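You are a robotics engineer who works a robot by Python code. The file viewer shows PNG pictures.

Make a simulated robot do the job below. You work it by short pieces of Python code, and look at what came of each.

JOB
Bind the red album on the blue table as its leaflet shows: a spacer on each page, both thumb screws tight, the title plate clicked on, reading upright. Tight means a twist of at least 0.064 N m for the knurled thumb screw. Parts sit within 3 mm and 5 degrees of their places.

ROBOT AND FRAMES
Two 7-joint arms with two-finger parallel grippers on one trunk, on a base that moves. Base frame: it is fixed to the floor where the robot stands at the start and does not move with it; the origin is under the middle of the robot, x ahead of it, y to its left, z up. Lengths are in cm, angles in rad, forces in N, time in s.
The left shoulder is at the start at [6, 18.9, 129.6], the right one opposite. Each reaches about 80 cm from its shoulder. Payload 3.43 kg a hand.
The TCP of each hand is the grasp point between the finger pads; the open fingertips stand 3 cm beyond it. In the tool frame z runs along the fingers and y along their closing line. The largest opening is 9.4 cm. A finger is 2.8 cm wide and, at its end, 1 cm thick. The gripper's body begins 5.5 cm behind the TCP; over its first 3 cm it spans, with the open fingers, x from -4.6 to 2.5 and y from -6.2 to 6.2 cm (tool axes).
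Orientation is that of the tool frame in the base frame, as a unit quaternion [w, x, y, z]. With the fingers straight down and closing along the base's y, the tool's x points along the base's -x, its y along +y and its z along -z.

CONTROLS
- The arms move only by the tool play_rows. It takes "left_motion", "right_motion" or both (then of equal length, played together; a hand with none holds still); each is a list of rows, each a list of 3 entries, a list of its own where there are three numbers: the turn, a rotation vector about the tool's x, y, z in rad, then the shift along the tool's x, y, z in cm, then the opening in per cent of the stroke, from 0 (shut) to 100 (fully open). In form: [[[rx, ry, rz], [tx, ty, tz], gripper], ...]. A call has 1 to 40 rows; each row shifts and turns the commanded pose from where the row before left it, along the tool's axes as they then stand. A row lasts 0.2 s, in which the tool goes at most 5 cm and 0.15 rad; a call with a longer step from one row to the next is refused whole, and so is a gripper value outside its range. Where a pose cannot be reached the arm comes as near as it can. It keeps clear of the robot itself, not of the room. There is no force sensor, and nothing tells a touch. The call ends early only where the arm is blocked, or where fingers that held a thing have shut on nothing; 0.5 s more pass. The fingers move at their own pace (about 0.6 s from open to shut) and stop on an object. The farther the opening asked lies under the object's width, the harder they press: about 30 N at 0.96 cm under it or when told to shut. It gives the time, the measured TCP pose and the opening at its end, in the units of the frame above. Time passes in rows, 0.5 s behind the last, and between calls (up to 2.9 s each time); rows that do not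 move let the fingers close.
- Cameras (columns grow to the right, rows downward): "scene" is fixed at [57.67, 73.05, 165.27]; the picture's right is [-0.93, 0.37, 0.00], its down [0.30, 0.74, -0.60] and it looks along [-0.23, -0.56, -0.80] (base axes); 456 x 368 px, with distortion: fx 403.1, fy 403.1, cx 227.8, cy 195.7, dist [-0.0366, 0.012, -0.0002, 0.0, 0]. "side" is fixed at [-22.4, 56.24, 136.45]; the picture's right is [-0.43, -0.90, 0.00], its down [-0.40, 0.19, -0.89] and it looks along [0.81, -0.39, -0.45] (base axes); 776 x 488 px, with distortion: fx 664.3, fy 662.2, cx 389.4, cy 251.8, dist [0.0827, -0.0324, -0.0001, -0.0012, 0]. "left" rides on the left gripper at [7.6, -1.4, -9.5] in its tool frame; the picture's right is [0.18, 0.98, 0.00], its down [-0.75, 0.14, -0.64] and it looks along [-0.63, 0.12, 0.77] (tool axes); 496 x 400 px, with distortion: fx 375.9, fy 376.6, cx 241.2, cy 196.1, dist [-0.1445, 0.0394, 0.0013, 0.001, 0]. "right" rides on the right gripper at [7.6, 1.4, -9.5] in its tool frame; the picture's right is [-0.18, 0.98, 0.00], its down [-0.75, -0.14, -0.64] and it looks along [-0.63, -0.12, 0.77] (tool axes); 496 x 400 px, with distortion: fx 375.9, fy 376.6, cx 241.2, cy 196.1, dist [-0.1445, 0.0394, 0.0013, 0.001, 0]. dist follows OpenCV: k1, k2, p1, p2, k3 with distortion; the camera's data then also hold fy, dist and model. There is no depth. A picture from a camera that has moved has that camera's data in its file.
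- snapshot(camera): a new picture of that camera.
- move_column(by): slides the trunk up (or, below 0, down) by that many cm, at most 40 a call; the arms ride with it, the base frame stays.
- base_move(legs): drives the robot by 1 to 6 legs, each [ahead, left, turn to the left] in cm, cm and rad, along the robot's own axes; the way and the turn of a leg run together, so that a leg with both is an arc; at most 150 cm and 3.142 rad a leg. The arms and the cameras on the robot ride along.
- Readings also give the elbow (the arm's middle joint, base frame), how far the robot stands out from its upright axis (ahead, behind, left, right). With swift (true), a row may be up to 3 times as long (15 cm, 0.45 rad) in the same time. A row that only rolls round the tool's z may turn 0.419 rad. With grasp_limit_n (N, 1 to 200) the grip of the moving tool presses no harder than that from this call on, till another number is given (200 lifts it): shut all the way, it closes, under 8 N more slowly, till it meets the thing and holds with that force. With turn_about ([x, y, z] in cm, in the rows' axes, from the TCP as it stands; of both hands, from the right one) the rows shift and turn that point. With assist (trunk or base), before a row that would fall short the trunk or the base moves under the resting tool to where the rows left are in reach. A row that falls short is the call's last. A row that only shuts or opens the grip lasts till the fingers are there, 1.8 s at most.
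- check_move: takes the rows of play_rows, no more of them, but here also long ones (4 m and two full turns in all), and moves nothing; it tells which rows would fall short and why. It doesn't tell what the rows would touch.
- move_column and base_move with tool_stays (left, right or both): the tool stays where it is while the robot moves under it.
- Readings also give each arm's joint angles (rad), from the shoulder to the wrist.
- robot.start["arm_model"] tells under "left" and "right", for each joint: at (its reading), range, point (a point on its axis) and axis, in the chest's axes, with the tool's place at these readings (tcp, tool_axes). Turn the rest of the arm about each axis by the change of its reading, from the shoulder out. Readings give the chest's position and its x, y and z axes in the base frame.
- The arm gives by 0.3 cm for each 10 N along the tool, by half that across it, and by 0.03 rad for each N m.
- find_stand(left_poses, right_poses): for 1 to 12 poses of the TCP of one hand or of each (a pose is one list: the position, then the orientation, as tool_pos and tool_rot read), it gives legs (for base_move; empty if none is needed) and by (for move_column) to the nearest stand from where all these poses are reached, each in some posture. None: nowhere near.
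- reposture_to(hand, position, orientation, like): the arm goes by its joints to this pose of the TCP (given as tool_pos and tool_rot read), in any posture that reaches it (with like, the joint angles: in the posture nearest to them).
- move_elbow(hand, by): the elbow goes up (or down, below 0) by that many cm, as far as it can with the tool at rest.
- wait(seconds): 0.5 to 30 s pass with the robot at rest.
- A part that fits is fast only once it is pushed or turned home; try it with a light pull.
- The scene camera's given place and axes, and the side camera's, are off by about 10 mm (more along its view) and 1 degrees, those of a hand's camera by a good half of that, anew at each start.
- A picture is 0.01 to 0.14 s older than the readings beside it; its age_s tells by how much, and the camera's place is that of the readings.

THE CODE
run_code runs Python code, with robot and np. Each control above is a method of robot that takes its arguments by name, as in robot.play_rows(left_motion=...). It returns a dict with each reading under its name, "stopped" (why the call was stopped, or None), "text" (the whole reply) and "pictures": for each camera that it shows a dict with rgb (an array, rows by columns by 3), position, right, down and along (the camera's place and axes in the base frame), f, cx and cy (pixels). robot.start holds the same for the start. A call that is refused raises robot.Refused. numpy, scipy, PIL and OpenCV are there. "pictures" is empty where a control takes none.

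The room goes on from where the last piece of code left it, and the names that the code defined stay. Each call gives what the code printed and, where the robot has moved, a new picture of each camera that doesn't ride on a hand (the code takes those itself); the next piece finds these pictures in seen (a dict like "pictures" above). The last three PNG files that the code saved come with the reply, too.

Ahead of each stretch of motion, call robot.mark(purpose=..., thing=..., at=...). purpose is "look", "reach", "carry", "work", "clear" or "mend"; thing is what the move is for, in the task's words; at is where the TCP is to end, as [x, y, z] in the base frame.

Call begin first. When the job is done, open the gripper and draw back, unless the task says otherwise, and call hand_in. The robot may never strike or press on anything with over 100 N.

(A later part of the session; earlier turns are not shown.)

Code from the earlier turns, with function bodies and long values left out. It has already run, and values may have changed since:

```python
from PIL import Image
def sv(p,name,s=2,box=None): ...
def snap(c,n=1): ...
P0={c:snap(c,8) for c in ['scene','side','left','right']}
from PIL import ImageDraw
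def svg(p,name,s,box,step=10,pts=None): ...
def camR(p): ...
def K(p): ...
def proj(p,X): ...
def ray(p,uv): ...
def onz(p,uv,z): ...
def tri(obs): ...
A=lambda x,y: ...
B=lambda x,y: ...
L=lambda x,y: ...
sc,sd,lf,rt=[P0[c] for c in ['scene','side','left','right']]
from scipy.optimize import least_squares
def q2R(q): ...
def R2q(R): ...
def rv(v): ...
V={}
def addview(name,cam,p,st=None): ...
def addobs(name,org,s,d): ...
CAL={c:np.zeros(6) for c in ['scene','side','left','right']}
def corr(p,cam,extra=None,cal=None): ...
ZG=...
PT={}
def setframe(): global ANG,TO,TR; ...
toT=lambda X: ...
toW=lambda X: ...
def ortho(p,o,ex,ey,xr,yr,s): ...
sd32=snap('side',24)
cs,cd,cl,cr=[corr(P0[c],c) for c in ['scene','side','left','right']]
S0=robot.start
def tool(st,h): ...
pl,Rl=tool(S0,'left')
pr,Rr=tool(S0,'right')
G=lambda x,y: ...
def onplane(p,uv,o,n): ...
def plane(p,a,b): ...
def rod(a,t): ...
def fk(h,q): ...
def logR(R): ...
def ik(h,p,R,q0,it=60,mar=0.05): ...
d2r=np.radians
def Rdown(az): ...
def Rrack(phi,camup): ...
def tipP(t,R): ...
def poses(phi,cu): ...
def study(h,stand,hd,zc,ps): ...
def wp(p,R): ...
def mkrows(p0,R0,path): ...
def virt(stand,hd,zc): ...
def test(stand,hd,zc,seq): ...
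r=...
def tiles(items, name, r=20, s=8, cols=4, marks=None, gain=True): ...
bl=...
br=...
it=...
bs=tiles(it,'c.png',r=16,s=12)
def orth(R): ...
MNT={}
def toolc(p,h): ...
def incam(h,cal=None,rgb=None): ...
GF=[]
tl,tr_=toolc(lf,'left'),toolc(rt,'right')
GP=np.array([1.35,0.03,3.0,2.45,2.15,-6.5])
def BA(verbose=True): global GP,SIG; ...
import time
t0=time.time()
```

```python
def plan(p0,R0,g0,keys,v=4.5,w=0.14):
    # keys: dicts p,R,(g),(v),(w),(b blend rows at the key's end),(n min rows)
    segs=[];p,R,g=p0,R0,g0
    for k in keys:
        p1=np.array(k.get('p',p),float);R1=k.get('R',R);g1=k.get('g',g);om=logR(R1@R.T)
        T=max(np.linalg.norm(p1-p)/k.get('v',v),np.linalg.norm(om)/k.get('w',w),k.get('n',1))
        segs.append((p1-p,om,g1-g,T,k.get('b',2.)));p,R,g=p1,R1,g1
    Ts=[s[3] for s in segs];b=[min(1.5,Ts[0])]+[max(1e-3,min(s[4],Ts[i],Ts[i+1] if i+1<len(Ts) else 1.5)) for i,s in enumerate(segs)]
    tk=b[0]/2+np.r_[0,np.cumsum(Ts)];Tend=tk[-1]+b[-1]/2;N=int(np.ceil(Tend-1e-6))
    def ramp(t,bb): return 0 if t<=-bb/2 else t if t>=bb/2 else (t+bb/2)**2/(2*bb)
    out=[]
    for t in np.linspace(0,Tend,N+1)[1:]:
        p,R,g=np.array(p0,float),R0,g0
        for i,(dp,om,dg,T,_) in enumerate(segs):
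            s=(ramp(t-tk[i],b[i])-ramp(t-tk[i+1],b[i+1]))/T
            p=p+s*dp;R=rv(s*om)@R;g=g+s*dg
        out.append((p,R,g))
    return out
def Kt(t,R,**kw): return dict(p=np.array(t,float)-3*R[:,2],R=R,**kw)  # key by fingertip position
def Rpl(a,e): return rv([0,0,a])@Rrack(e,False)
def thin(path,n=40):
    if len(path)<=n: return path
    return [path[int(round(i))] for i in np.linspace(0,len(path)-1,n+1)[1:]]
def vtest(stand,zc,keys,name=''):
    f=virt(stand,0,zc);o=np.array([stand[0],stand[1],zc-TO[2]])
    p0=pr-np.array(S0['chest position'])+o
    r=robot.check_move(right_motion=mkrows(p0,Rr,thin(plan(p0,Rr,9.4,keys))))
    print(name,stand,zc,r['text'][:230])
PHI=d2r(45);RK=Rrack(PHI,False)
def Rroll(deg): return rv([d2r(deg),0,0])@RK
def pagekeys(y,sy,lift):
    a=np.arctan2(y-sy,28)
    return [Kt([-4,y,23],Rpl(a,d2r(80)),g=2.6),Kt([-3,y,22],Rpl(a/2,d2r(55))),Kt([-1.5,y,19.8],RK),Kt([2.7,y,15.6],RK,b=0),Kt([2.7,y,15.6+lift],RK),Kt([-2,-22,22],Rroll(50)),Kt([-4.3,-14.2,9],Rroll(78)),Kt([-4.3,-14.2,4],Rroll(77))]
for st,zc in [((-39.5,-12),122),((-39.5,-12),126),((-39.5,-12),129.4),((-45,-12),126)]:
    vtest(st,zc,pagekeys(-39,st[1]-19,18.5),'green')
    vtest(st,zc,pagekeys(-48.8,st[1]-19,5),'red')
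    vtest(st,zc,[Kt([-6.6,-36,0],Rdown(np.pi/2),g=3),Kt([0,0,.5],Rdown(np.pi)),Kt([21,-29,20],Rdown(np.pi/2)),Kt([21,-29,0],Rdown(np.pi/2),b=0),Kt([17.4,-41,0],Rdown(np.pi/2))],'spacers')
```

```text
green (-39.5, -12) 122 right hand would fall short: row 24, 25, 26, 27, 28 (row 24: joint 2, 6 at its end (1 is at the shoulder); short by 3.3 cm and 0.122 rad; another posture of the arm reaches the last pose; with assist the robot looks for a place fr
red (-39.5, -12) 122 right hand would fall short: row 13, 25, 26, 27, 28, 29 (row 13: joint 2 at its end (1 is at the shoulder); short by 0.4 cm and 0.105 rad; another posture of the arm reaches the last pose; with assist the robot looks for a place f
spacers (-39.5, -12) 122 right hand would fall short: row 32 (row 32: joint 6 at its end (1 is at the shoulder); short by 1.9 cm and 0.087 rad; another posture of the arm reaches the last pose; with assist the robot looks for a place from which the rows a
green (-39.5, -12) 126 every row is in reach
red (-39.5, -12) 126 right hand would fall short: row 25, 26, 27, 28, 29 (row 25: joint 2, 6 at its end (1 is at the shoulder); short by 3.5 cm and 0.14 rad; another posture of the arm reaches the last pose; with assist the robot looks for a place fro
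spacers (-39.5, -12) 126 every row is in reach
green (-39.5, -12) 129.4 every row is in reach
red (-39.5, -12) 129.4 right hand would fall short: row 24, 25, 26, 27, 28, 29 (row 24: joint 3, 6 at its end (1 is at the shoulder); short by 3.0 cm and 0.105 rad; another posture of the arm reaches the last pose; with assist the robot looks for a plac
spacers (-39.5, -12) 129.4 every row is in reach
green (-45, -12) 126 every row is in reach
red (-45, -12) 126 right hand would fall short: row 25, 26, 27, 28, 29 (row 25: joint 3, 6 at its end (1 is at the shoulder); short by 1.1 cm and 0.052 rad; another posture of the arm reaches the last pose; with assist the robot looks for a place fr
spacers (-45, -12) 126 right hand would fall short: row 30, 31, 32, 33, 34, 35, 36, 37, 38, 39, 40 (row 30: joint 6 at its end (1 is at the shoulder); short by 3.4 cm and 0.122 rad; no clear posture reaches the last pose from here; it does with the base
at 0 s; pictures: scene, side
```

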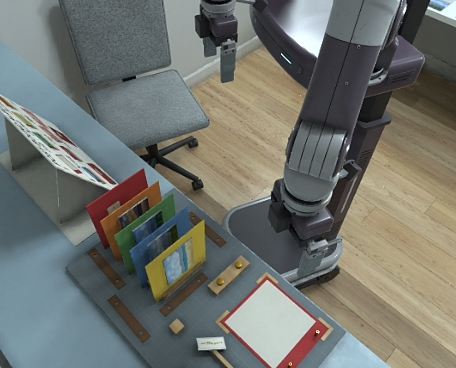

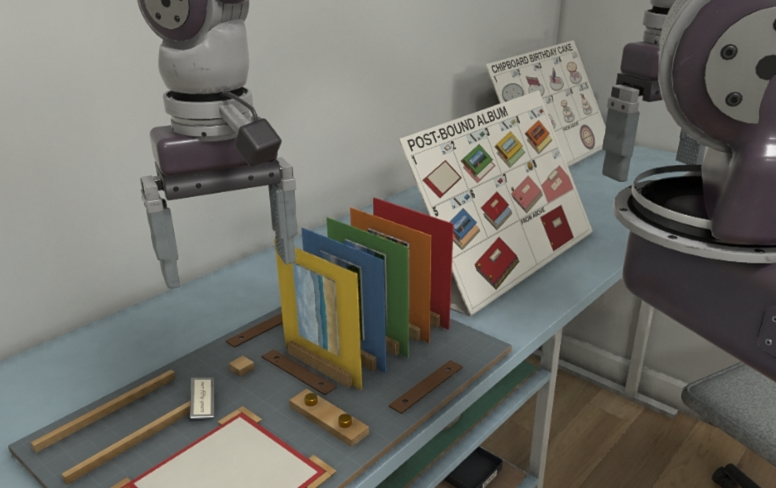

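```python
ST=robot.start; LOG=[]
CMD={'left':list(tl)+[9.4],'right':list(tr_)+[9.4]}
def cmdT(h): p,R,g=CMD[h]; return toT(p),TR.T@R,g
def chk(h,keys,**kw):
    p,R,g=cmdT(h);path=plan(p,R,g,keys,**kw)
    t=robot.check_move(**{h+'_motion':mkrows(p,R,thin(path))})['text'];print(len(path),'rows:',t[:300]);return t.startswith('every')
def go(right=None,left=None,v=4.5,w=0.14,quiet=False,**kw):
    global ST
    paths={h:plan(*cmdT(h),k,v=v,w=w) for h,k in(('right',right),('left',left)) if k}
    return play(paths,quiet,**kw)
def play(paths,quiet=False,**kw):
    global ST
    N=max(len(p) for p in paths.values())
    for h in paths: paths[h]=paths[h]+[paths[h][-1]]*(N-len(paths[h]))
    for i in range(0,N,40):
        a={h+'_motion':mkrows(*cmdT(h)[:2],paths[h][i:i+40]) for h in paths}
        ST=robot.play_rows(**a,**kw)
        for h in paths:
            p,R,g=paths[h][min(N,i+40)-1];CMD[h]=[toW(p),TR@R,g]
        if ST['stopped']: print('STOPPED',ST['text']);break
    for h in paths:
        p,R=tool(ST,h);LOG.append((h,CMD[h][0].copy(),CMD[h][1].copy(),p,R))
        if not quiet: print(h,'t',ST['time_s'],'tip',toT(p+3*R[:,2]).round(2),'err',((p-CMD[h][0])@TR).round(2),(logR(R@CMD[h][1].T)@TR).round(4),'grip',ST[h+'_grip_width'],'q',np.round(ST[h+'_joint angles'],2))
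    return not ST['stopped']
STAND=np.array([-40,-12,0.]);sw=toW(STAND)
ROBS=rv([d2r(-20),0,0])@Rdown(np.pi/2);TOBS=np.array([-1,11.1,17.3]);print(ROBS)
b0=np.array(list(S0['chest position'][:2])+[0])*.5+np.array([-.15,.41,0])*.5
rel=TOBS-STAND+[0,2,TO[2]+9]
k=[Kt(toT(rel+b0),TR.T@ROBS)]
th=ANG;Vm=np.array([[np.sin(th),np.cos(th)-1],[1-np.cos(th),np.sin(th)]])/th;leg=np.linalg.solve(Vm,(sw-b0)[:2]);print(leg,toT(rel+b0))
if chk('left',k):
    robot.mark(purpose='look',thing='posts of the red album',at=[float(x) for x in toW(k[0]['p'])])
    go(left=k);print(ST['text'])
    l1=snap('left',6);print(toolc(l1,'left')[0]-tool(ST,'left')[0],logR(toolc(l1,'left')[1]@tool(ST,'left')[1].T));sv(l1,'l.png')
```

```text
[[ 0.     1.     0.   ]
 [ 0.94  -0.    -0.342]
 [-0.342  0.    -0.94 ]]
[ 6.22  29.585] [ -6.234 -31.891  26.3  ]
13 rows: every row is in reach
left t 3.8 tip [ -6.3  -31.98  26.52] err [-0.06 -0.08  0.22] [-0.001  0.002 -0.   ] grip 9.39 q [ 0.41  0.14  0.91  1.48  0.45  0.8  -2.33]
time_s: 3.8
left_tool_pos: [39.04, 26.31, 110.58]
left_tool_rot: [0.123, 0.696, 0.696, -0.124]
left_grip_width: 9.39
left_joint angles: [0.41, 0.141, 0.911, 1.485, 0.452, 0.801, -2.332]
left_elbow: [22.26, 25.98, 150.12]
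right_tool_pos: [28.64, 0.84, 114.84]
right_tool_rot: [-0.001, 0.001, 1.0, -0.001]
right_grip_width: 9.43
right_joint angles: [-0.716, 0.178, 0.335, 2.115, 0.0, 0.515, 0.716]
right_elbow: [16.43, -9.94, 157.05]
left joints allow a turn about the tool's z of: [0.698, -5.411]
trunk travel left (down, up): [-86.8, 12.2]
robot x, y, heading: [-0.15, 0.41, -0.0]
stands out: [45.3, 23.0, 40.0, 28.0]
chest position: [0.22, 0.08, 129.55]
chest axes: [[1.0, 0.0, -0.0009], [0.0, 1.0, -0.0009], [0.0009, 0.0009, 1.0]]
[ 0.112 -0.089  0.012] [-0.002  0.     0.001]
at 4 s; pictures: scene, side, l.png
```

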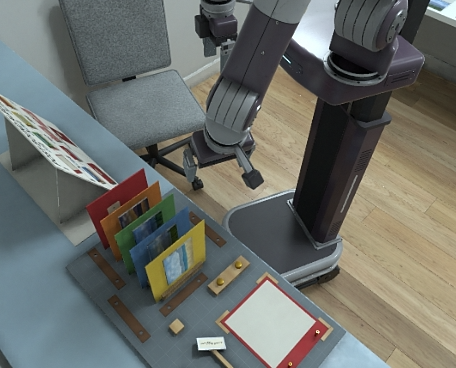

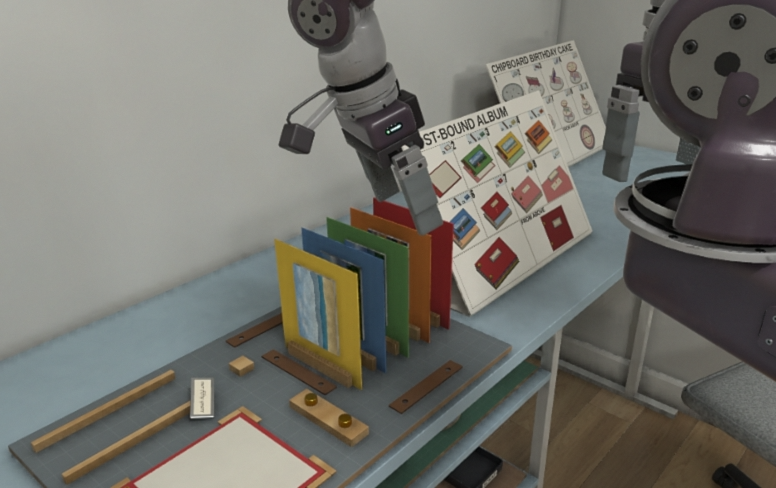

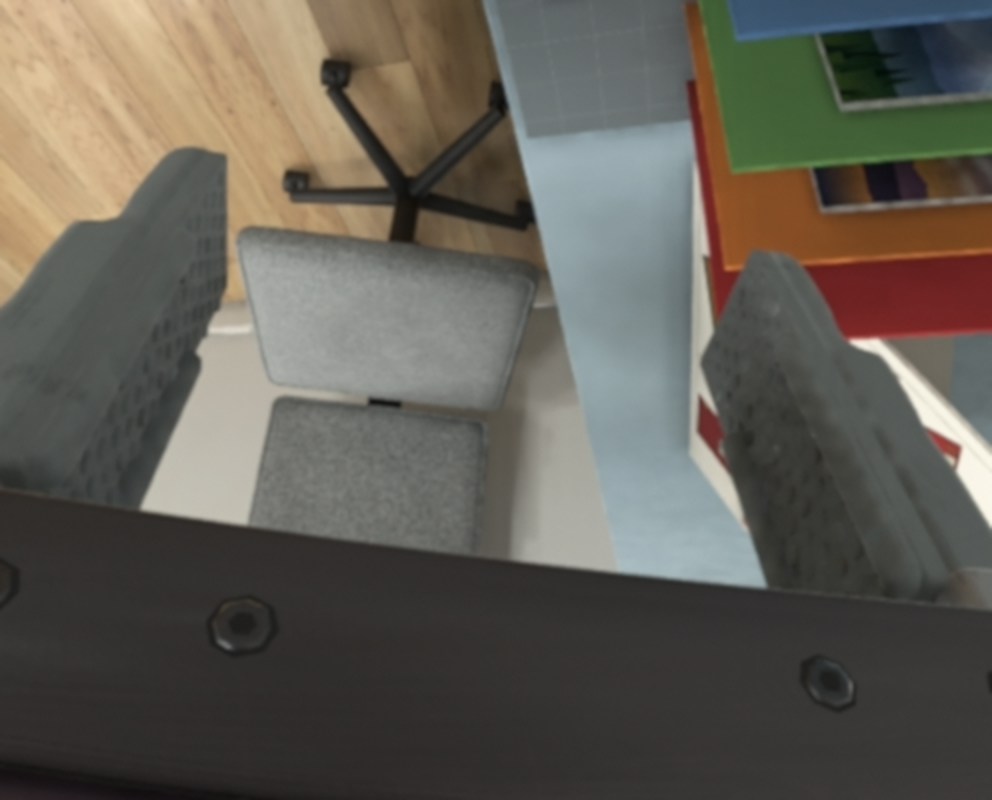

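```python
addview('l1','left',l1,ST);addobs('l1',(0,0),2,dict(Btn=(737,39),Gtn=(731,169),Otn=(726,268),mNR=(527,138)))
sd1=snap('side',8);sc1=snap('scene',8)
robot.mark(purpose='reach',thing='green page',at=[float(x) for x in toW([-11,-11,33.6])])
ST=robot.base_move(legs=[[float(leg[0]),float(leg[1]),float(th)]]);print(ST['text'])
print(toT(ST['chest position']))
l2=snap('left',6);r2=snap('right',6);sv(l2,'l.png');sv(r2,'r.png')
for h,p in(('left',l2),('right',r2)):
    a,b=toolc(p,h),tool(ST,h);print((a[0]-b[0])@b[1],logR(b[1].T@a[1]))
```

```text
time_s: 6.5
left_tool_pos: [25.99, 69.54, 110.51]
left_tool_rot: [0.146, 0.543, 0.821, -0.097]
left_grip_width: 9.39
left_joint angles: [0.41, 0.141, 0.911, 1.485, 0.454, 0.801, -2.33]
left_elbow: [10.89, 62.79, 150.22]
right_tool_pos: [26.34, 42.06, 114.88]
right_tool_rot: [-0.001, -0.199, 0.98, -0.002]
right_grip_width: 9.43
right_joint angles: [-0.716, 0.178, 0.335, 2.117, 0.0, 0.515, 0.716]
right_elbow: [19.21, 27.22, 157.45]
trunk travel left (down, up): [-86.8, 12.2]
robot x, y, heading: [0.34, 30.56, 0.402]
stands out: [45.3, 26.0, 39.9, 28.0]
chest position: [0.3, 30.32, 129.51]
chest axes: [[0.921, 0.3896, -0.0011], [-0.3896, 0.921, -0.0008], [0.0007, 0.0012, 1.0]]
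[-39.892 -12.035  48.269]
[0.043 0.131 0.076] [0.    0.002 0.003]
[0.017 0.066 0.012] [-0.    -0.002 -0.001]
at 6 s; pictures: scene, side, l.png, r.png
```

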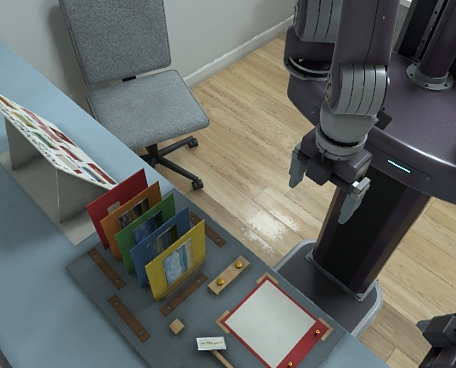

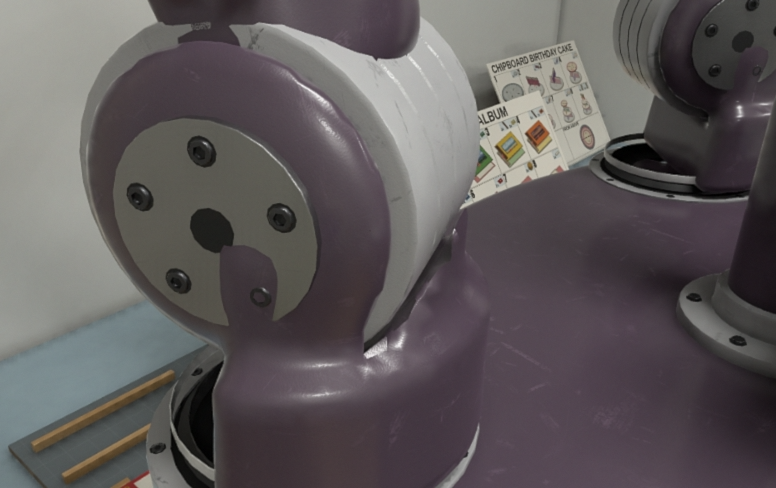

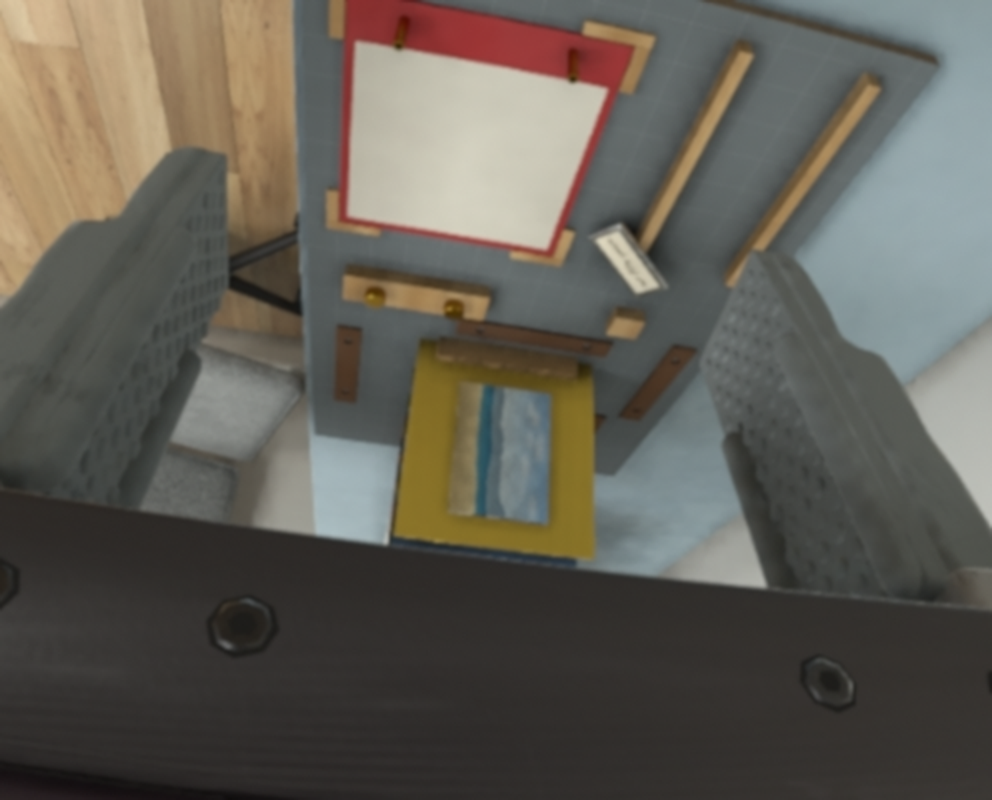

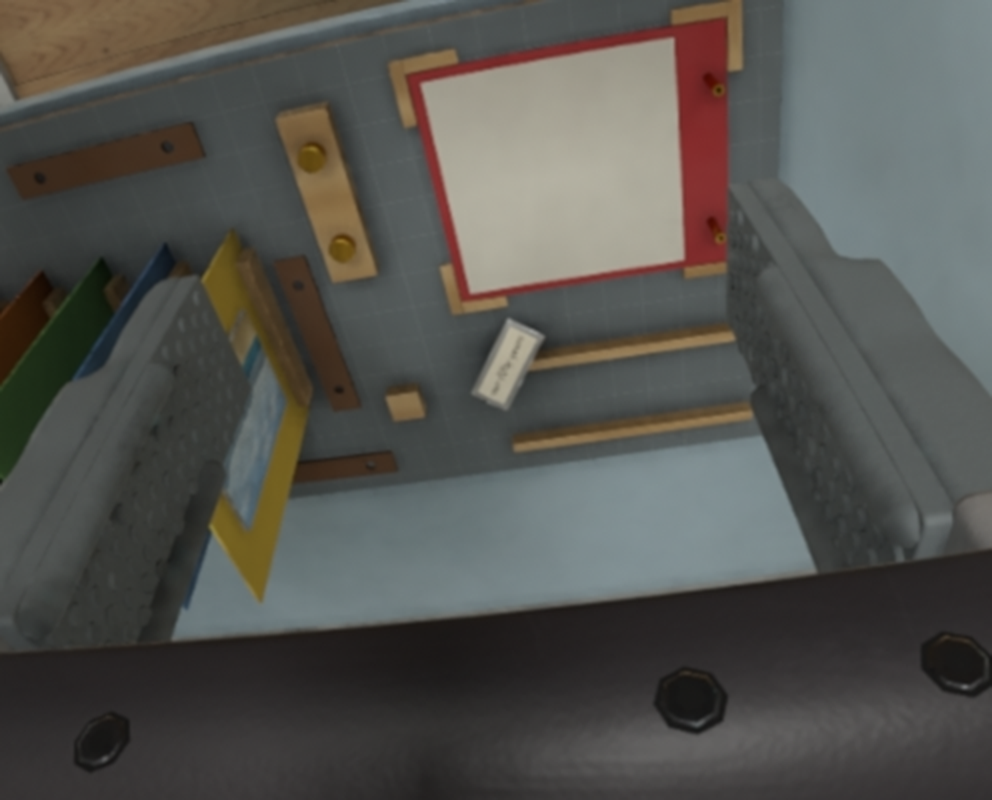

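```python
def fuse(p,h,st=None):
    a,b=toolc(p,h),tool(st or ST,h);P_=(a[0]+b[0])/2;R=rv(.45*logR(b[1]@a[1].T))@a[1]
    q=dict(p);q['position']=P_+R@MNT[h][0];q['right'],q['down'],q['along']=(R@MNT[h][1]).T;q['tool']=(P_,R);return q
V['l0']['p']=fuse(lf,'left',S0);V['r0']['p']=fuse(rt,'right',S0);V['l1']['p']=fuse(l1,'left',V['l1']['st'])
l2=fuse(l2,'left');r2=fuse(r2,'right')
CMD['left'][:2]=l2['tool'];CMD['right'][:2]=r2['tool']
def showpts(p,cam,ks,name,r=10,s=12,cols=6):
    c=corr(p,cam);return tiles([(p,proj(c,PT[k])[0],k) for k in ks],name,r=r,s=s,cols=cols)
kl=['wNL','wFL','wFR','wNR','pN','pF','S2l','S2r','Ytn','Ytf','jFL','mNR','t1','t2','t3','t4','S3l','S1f'];bl=showpts(l2,'left',kl,'a.png')
kr=['wNL','wFL','wFR','wNR','pN','pF','S2l','S2r','S1n','S1f','S3l','Ytf','t1','t2','t3','t4','Ybn','Gbn'];br=showpts(r2,'right',kr,'b.png')
```

```text
at 6 s; pictures: a.png, b.png
```

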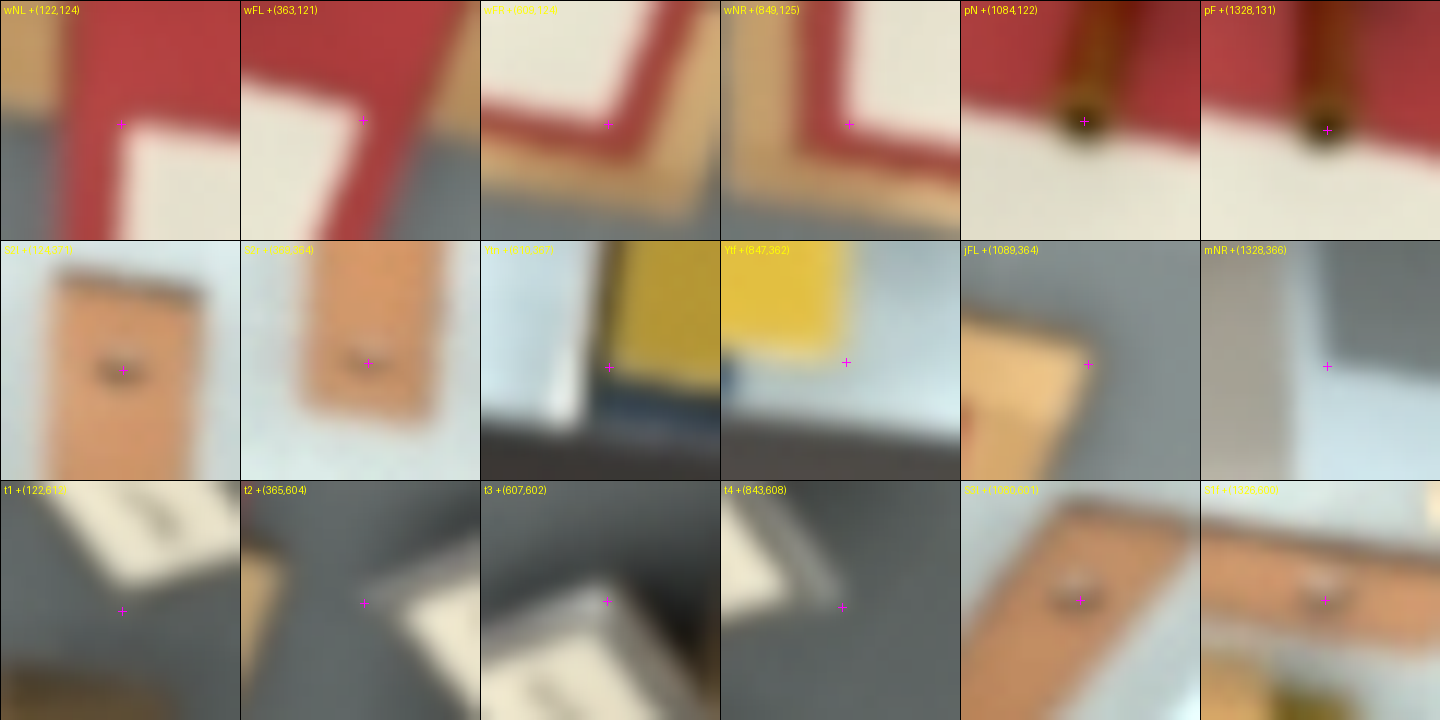

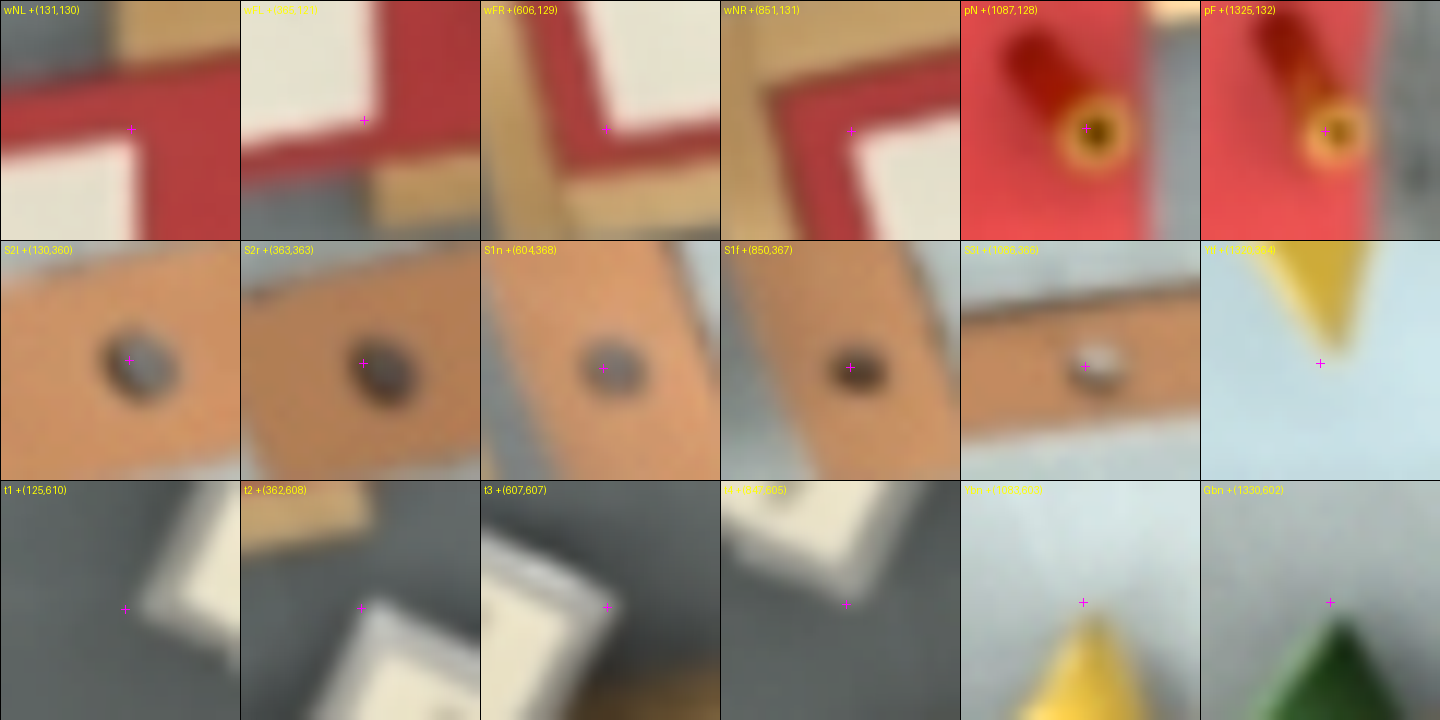

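```python
addview('l2','left',l2,ST);addview('r2','right',r2,ST)
V['l2']['obs']={k:bl(*v) for k,v in dict(wNL=(123,117),wFL=(362,104),wFR=(607,126),wNR=(843,132),pN=(1083,121),pF=(1324,129),S2l=(121,369),S2r=(366,360),Ytn=(606,378),Ytf=(844,360),jFL=(1092,358),mNR=(1330,366)).items()}
V['r2']['obs']={k:br(*v) for k,v in dict(wNL=(136,139),wFL=(378,121),wFR=(611,137),wNR=(852,137),pN=(1097,133),pF=(1338,132),S2l=(139,367),S2r=(382,374),S1n=(613,371),S1f=(859,369),S3l=(1097,367),Ytf=(1340,362),t1=(134,610),t2=(370,608),t3=(620,608),t4=(858,606),Ybn=(1094,606),Gbn=(1342,612)).items()}
BA()
for k in ['Gtn','Gtf','Gbn','Gbf','Ytn','Btn','Otn','Rtn','pN','wNL','S2l']:print(k,toT(PT[k]))
c1=corr(V['l1']['p'],'left',V['l1']['ex']);c2=corr(l2,'left',V['l2']['ex'])
print('green photo corner',toT(onplane(c1,L(838,104),toW([0,-38.55,0]),TR[:,1])),'orange',toT(onplane(c1,L(820,207),toW([0,-43.4,0]),TR[:,1])))
print('yellow photo',toT(onplane(c2,[L(449,514),L(549,524),L(551,393),L(459,383)],toW([0,-29.1,0]),TR[:,1])))
yG=toT(PT['Gtn'])[1]-0.03
a=np.arctan2(-39+31,28)
kr=[Kt([-5,-37,25],Rpl(a,d2r(80)),g=3.0),Kt([-3,yG,22],Rpl(a/2,d2r(55))),Kt([-1.0,yG,19.3],RK)]
kl=[Kt(TOBS+[0,0.5,0],ROBS)]
if chk('right',kr) and chk('left',kl):
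    robot.mark(purpose='reach',thing='green page',at=[float(x) for x in toW(Kt([2.7,yG,15.6],RK)['p'])])
    go(right=kr,left=kl)
    l3=fuse(snap('left',8),'left');r3=fuse(snap('right',6),'right');sv(l3,'l.png');sv(r3,'r.png')
```

```text
scene [ 0.209 -0.141 -1.56 ] [ 0.277  1.363 -0.35 ] +- [0.279 0.193 0.15 ] [0.125 0.173 0.113]
side [-0.306 -0.306  0.062] [ 0.178 -0.33   0.09 ] +- [0.134 0.118 0.095] [0.093 0.105 0.058]
left [-0.1    0.246  0.641] [-0.207  0.349 -0.465] +- [0.026 0.038 0.064] [0.105 0.101 0.094]
right [ 0.3  -0.16  0.73] [ 0.383  0.048 -0.131] +- [0.028 0.041 0.066] [0.127 0.109 0.099]
sc rms 0.15 {} 
sd rms 0.14 {} 
l0 rms 0.17 {} [-0.007  0.01   0.004 -0.001 -0.    -0.   ]
r0 rms 0.43 {} [ 0.014  0.005  0.014 -0.     0.001 -0.001]
l1 rms 0.24 {} [-0.003 -0.015 -0.012  0.001  0.001  0.001]
l2 rms 0.27 {} [ 0.01  -0.01   0.015  0.    -0.     0.   ]
r2 rms 0.15 {} [-0.001 -0.009 -0.024  0.    -0.     0.001]
grip rms 0.24 {} 
GP [ 1.371  0.081  2.992  2.415  2.166 -6.416] sig post [0.07  0.059 0.087]
23.355510558170618 [32.173 57.218 81.148]
Gtn [ -0.575 -38.976  17.585]
Gtf [ 14.648 -39.019  17.584]
Gbn [ -0.56  -39.304   0.001]
Gbf [ 14.572 -39.34   -0.001]
Ytn [ -0.602 -29.403  17.596]
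Btn [ -0.579 -34.24   17.583]
Otn [ -0.55  -43.854  17.588]
Rtn [ -0.527 -48.92   17.616]
pN [-4.493  0.002  2.633]
wNL [-7.03  -1.73   0.334]
S2l [ -6.569 -31.477   0.318]
green photo corner [[  3.056 -38.55   15.464]] orange [[  3.133 -43.4    15.355]]
yellow photo [[  3.29  -29.1    15.496]
 [ 10.948 -29.1    15.283]
 [ 10.819 -29.1     3.81 ]
 [  3.088 -29.1     4.168]]
13 rows: every row is in reach
4 rows: every row is in reach
right t 10.1 tip [ -1.26 -39.23  19.28] err [-0.26 -0.24 -0.02] [ 0.007  0.002 -0.002] grip 3.0 q [ 0.45 -0.03  1.44  1.77 -0.45 -0.82 -0.02]
left t 10.1 tip [-0.91 11.53 17.22] err [ 0.09 -0.07 -0.08] [ 0.003  0.    -0.002] grip 9.39 q [ 0.38  0.33  1.03  1.37  0.58  0.62 -2.46]
at 10 s; pictures: scene, side, l.png, r.png
```

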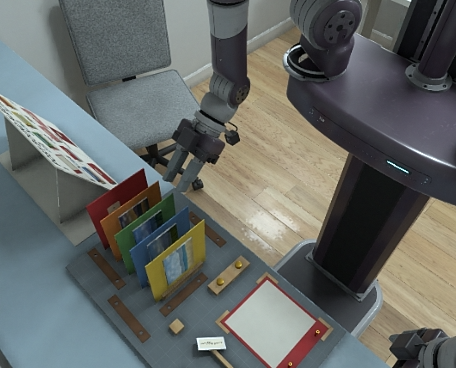

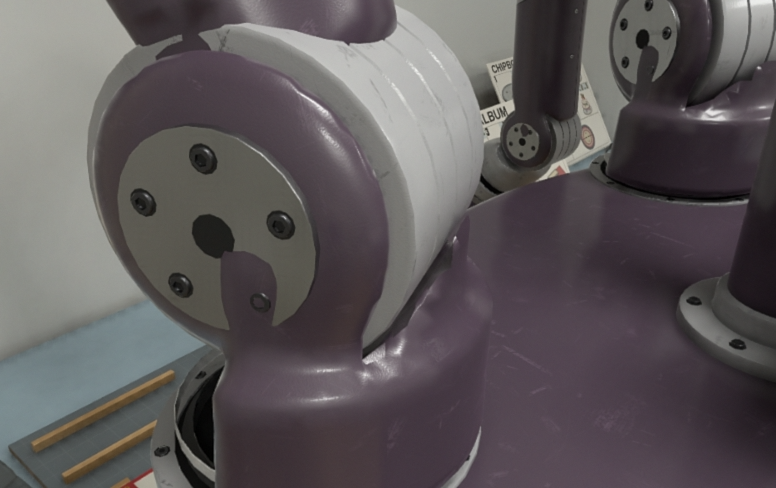

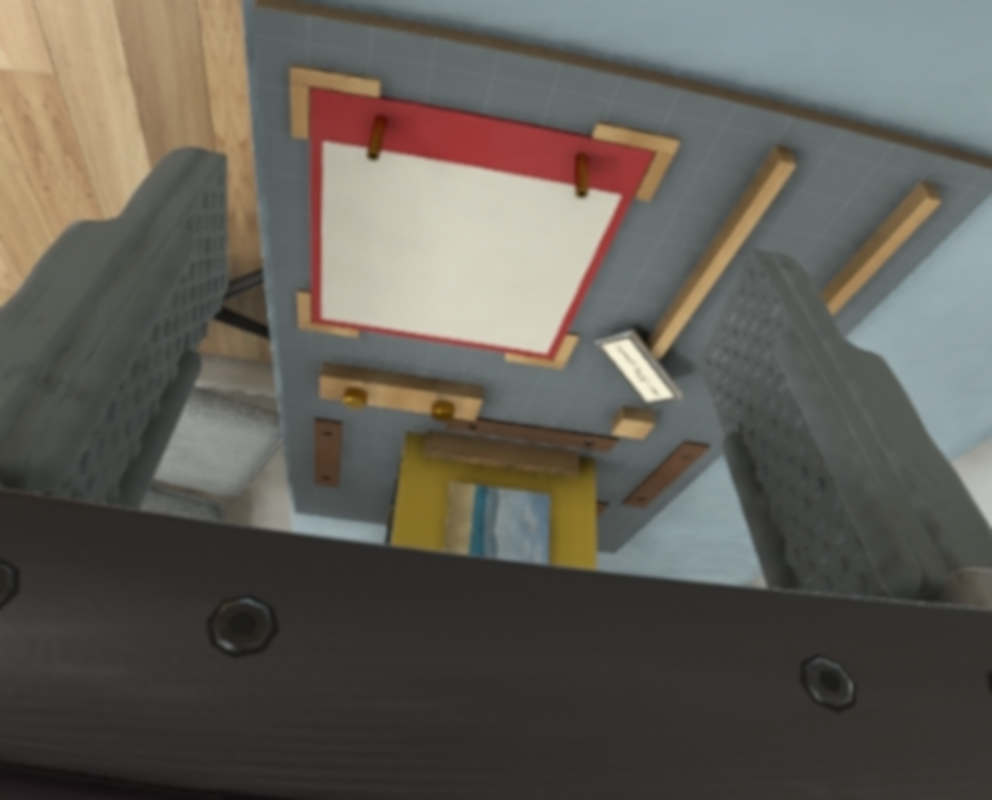

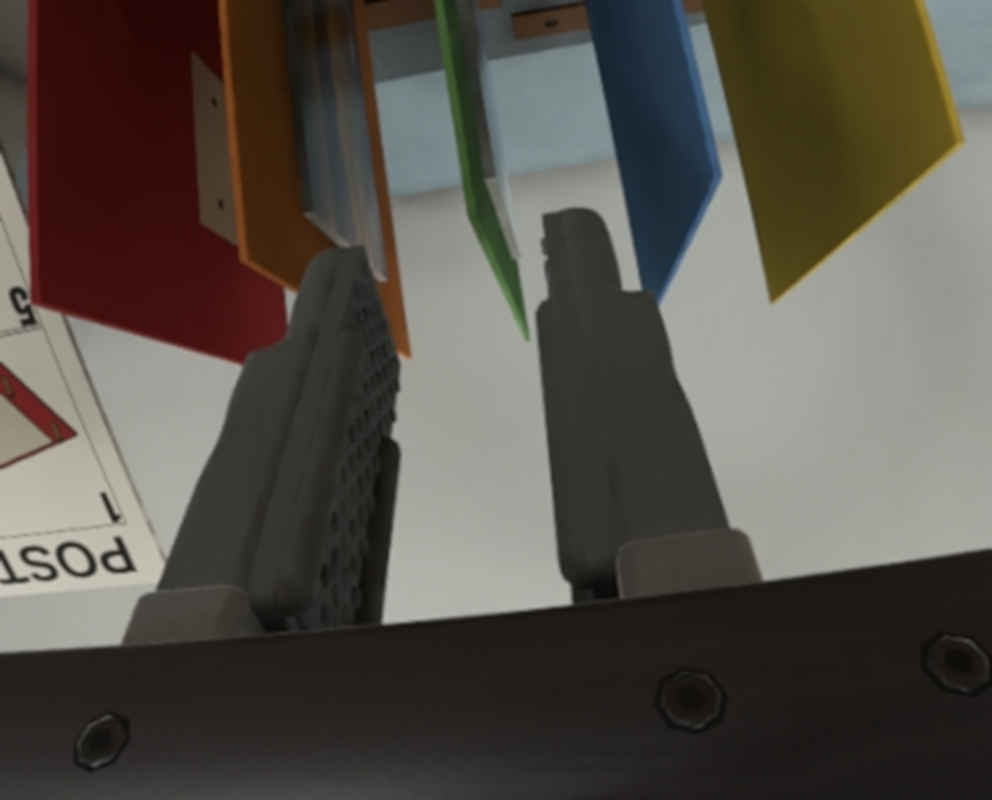

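```python
print(ST['text'])
kl=['wNL','wFL','wFR','wNR','pN','pF','S2l','S2r','jNL','jFL','mNL','mNR'];bl=showpts(l3,'left',kl,'a.png')
kr=['Rtn','Otn','Gtn','Btn','Ytn','Otf','Gtf','Ytf','S3r'];br=showpts(r3,'right',kr,'b.png')
ic=incam('right');bt=tiles([(r3,proj(ic,[sx*GP[0],sy*(1.5+GP[1]),GP[2]])[0],'t') for sx in(1,-1) for sy in (-1,1)],'c.png',r=16,s=10)
```

```text
time_s: 10.1
left_tool_pos: [26.36, 68.38, 101.19]
left_tool_rot: [0.144, 0.542, 0.823, -0.095]
left_grip_width: 9.39
left_joint angles: [0.384, 0.333, 1.035, 1.37, 0.581, 0.616, -2.461]
left_elbow: [13.65, 64.99, 144.03]
right_tool_pos: [44.63, 19.85, 102.55]
right_tool_rot: [0.373, -0.185, 0.905, 0.08]
right_grip_width: 3.0
right_joint angles: [0.454, -0.026, 1.436, 1.77, -0.449, -0.82, -0.017]
right_elbow: [28.87, 14.19, 144.24]
left joints allow a turn about the tool's z of: [0.524, -5.76]
right joints allow a turn about the tool's z of: [3.142, -2.967]
trunk travel left (down, up): [-86.8, 12.2]
robot x, y, heading: [0.34, 30.55, 0.402]
stands out: [45.1, 26.0, 38.8, 32.8]
chest position: [0.37, 30.28, 129.25]
chest axes: [[0.921, 0.3896, -0.0011], [-0.3896, 0.921, -0.0001], [0.001, 0.0005, 1.0]]
at 10 s; pictures: a.png, b.png, c.png
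```

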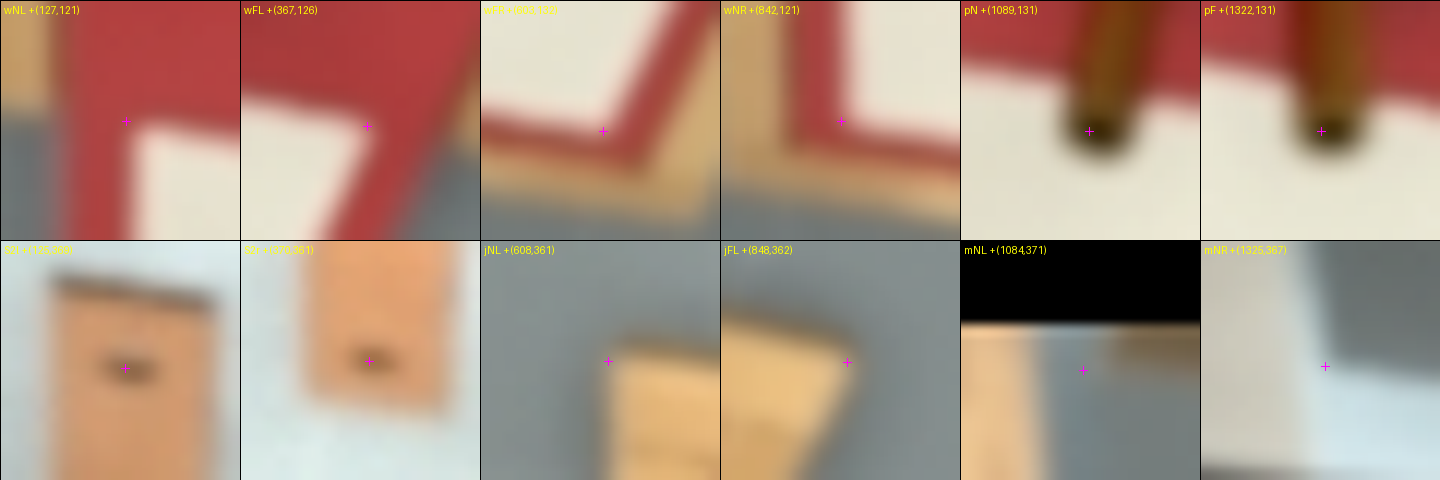

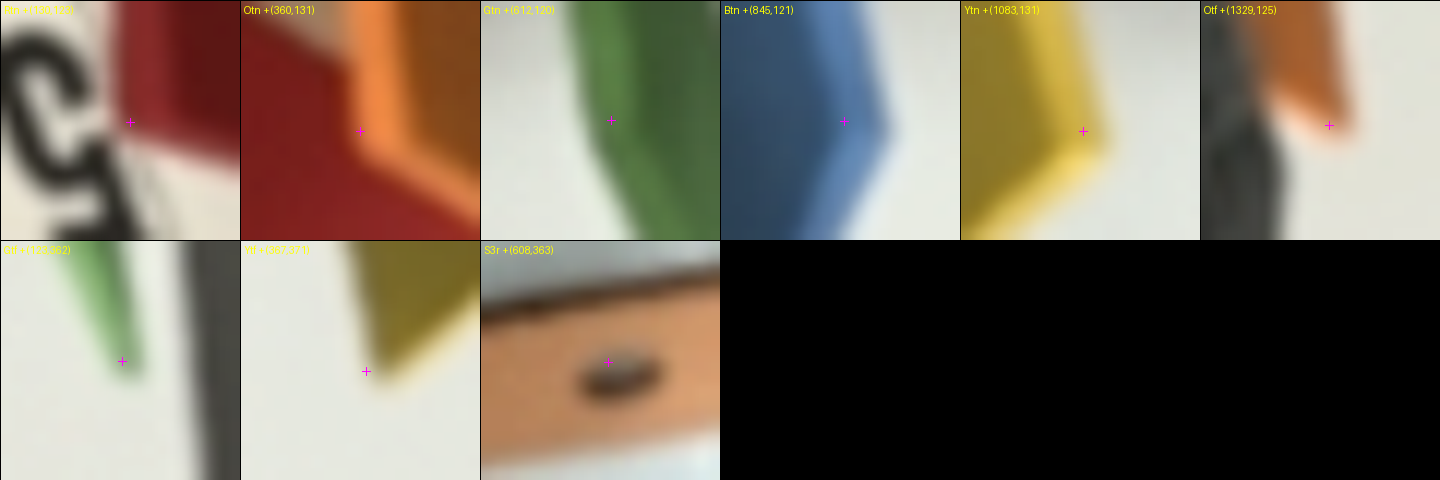

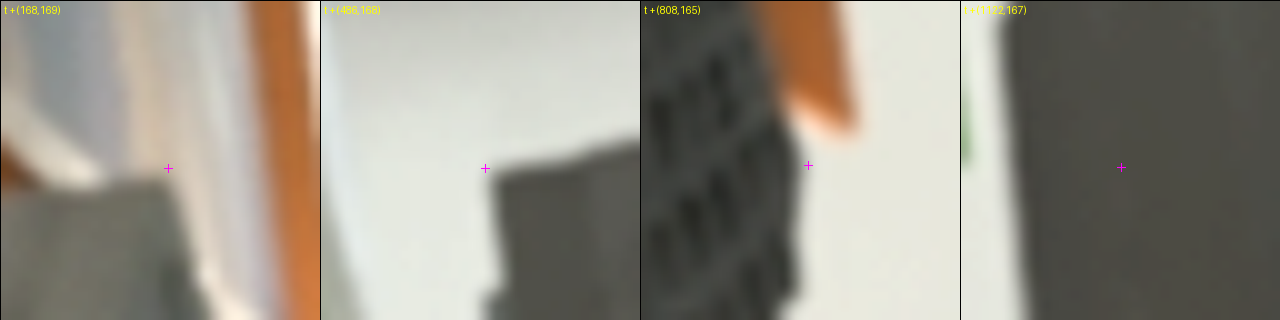

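```python
addview('l3','left',l3,ST);addview('r3','right',r3,ST)
V['l3']['obs']={k:bl(*v) for k,v in dict(wNL=(135,124),wFL=(380,123),wFR=(606,137),wNR=(844,126),pN=(1099,130),pF=(1331,130),S2l=(130,368),S2r=(374,359),jNL=(610,356),jFL=(858,356),mNR=(1334,364)).items()}
V['r3']['obs']={k:br(*v) for k,v in dict(Rtn=(142,138),Otn=(385,157),Gtn=(613,142),Btn=(867,140),Ytn=(1092,152),Otf=(1343,143),Gtf=(132,380),Ytf=(382,388),S3r=(619,378)).items()}
for sx,sy,uv in[(1,-1,bt(170,179)),(1,1,bt(491,171)),(-1,-1,bt(806,160))]:GF.append((None,'right',None,'tip',sx,sy,3.0,uv))
BA()
def sync(h,p=None):
    CMD[h][:2]=(p['tool'] if p else tool(ST,h))
sync('right',r3);sync('left',l3)
def pagegrasp(c):
    tn,tf,bn,bf=[toT(PT[c+k]) for k in('tn','tf','bn','bf')]
    lean=np.arctan2((tn[1]+tf[1]-bn[1]-bf[1])/2,17.6);Rl_=rv([-lean,0,0])
    print(c,tn,tf,np.degrees(lean))
    return np.array([tn[0],tn[1],17.6])+Rl_@[3.2,0,-1.9],Rl_@RK,Rl_[:,2]
tG,RG,upG=pagegrasp('G')
go(right=[Kt(tG,RG,v=2.5),dict(g=0.,n=1)][:1])
def grip(h,g,**kw):
    p,R,_=cmdT(h);return play({h:[(p,R,g)]},**kw)
grip('right',0)
r4=fuse(snap('right',4),'right');sv(r4,'r.png')
```

```text
scene [ 0.207 -0.166 -1.582] [ 0.264  1.372 -0.358] +- [0.243 0.188 0.123] [0.122 0.157 0.082]
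side [-0.287 -0.32   0.045] [ 0.175 -0.347  0.103] +- [0.113 0.105 0.084] [0.076 0.086 0.054]
left [-0.101  0.253  0.624] [-0.205  0.343 -0.459] +- [0.023 0.034 0.049] [0.085 0.087 0.087]
right [ 0.304 -0.147  0.716] [ 0.435  0.017 -0.114] +- [0.024 0.035 0.048] [0.093 0.094 0.082]
sc rms 0.15 {} 
sd rms 0.14 {} 
l0 rms 0.18 {} [-0.001  0.014 -0.002 -0.001 -0.     0.   ]
r0 rms 0.44 {} [ 0.02   0.009  0.013 -0.001  0.001 -0.001]
l1 rms 0.35 {} [-0.011 -0.014 -0.013  0.001  0.002  0.001]
l2 rms 0.27 {} [ 0.016 -0.008  0.008  0.    -0.     0.   ]
r2 rms 0.14 {} [ 0.009  0.001 -0.025 -0.     0.     0.001]
l3 rms 0.17 {} [-0.02  -0.001  0.013 -0.    -0.001 -0.   ]
r3 rms 0.11 {} [-0.011 -0.03   0.005  0.002 -0.001  0.   ]
grip rms 0.29 {} 
GP [ 1.365  0.087  2.99   2.415  2.167 -6.43 ] sig post [0.055 0.046 0.065]
23.350102037433032 [32.171 57.239 81.159]
G [ -0.578 -39.015  17.586] [ 14.645 -39.031  17.596] 0.985885531808758
right t 11.3 tip [  2.62 -39.01  15.72] err [-0.01  0.04  0.02] [-0.001 -0.001 -0.003] grip 3.0 q [ 0.35  0.17  1.46  1.53 -0.33 -0.8  -0.03]
right t 11.9 tip [  2.65 -39.08  15.73] err [ 0.03 -0.03  0.03] [-0.003  0.001 -0.002] grip 0.54 q [ 0.35  0.17  1.45  1.53 -0.33 -0.8  -0.03]
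at 12 s; pictures: scene, side, r.png
```

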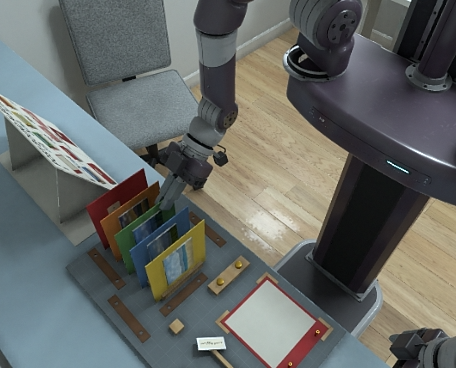

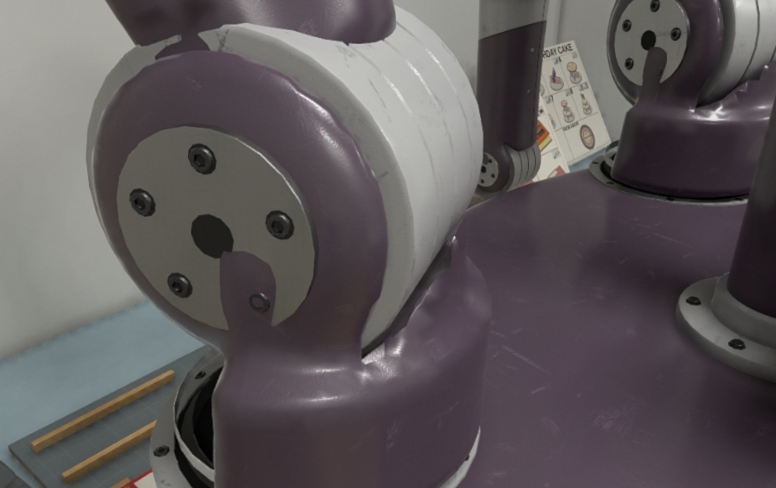

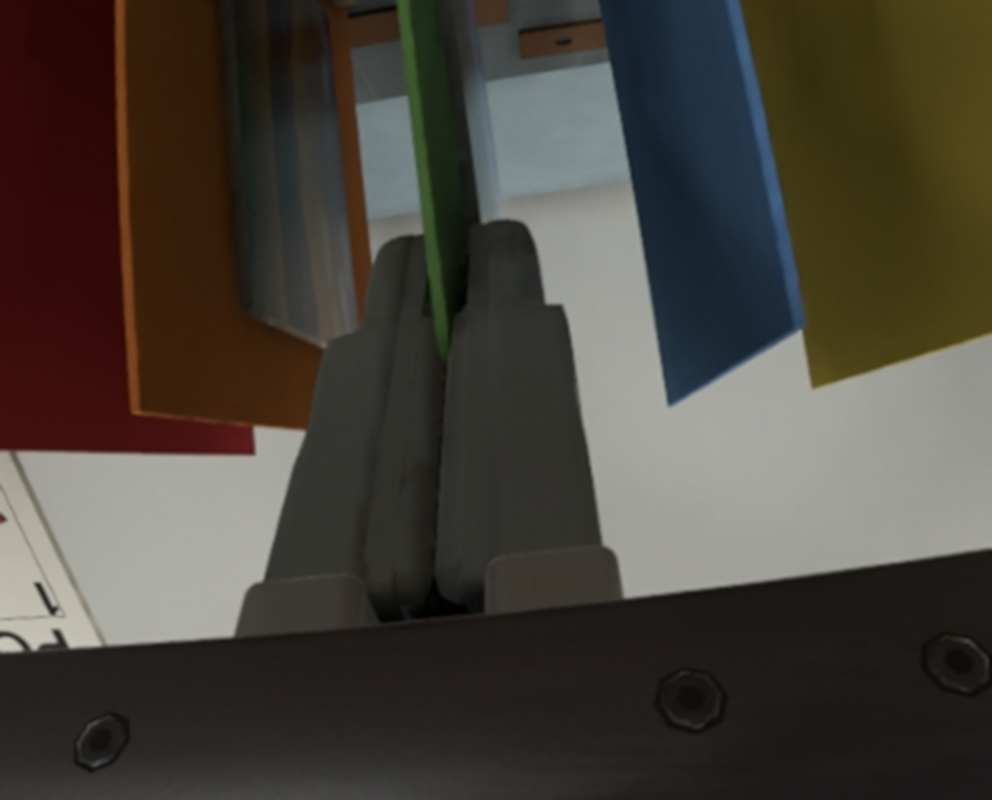

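```python
ST=robot.wait(seconds=0.5);print(ST['right_grip_width'],ST['time_s'])
r4=fuse(snap('right',12),'right')
def br_(p,g=2.0): return np.clip(p['rgb'].astype(float)*g,0,255).astype(np.uint8)
ic=incam('right')
svg(br_(r4),'a.png',6,(150,80,310,320),pts=proj(ic,[[1.37,0,z] for z in(3,2,1,0,-1,-2,-3,-4)]))
svg(br_(r3),'b.png',5,(70,90,390,330))
```

```text
0.54 12.4
at 12 s; pictures: scene, side, a.png, b.png
```

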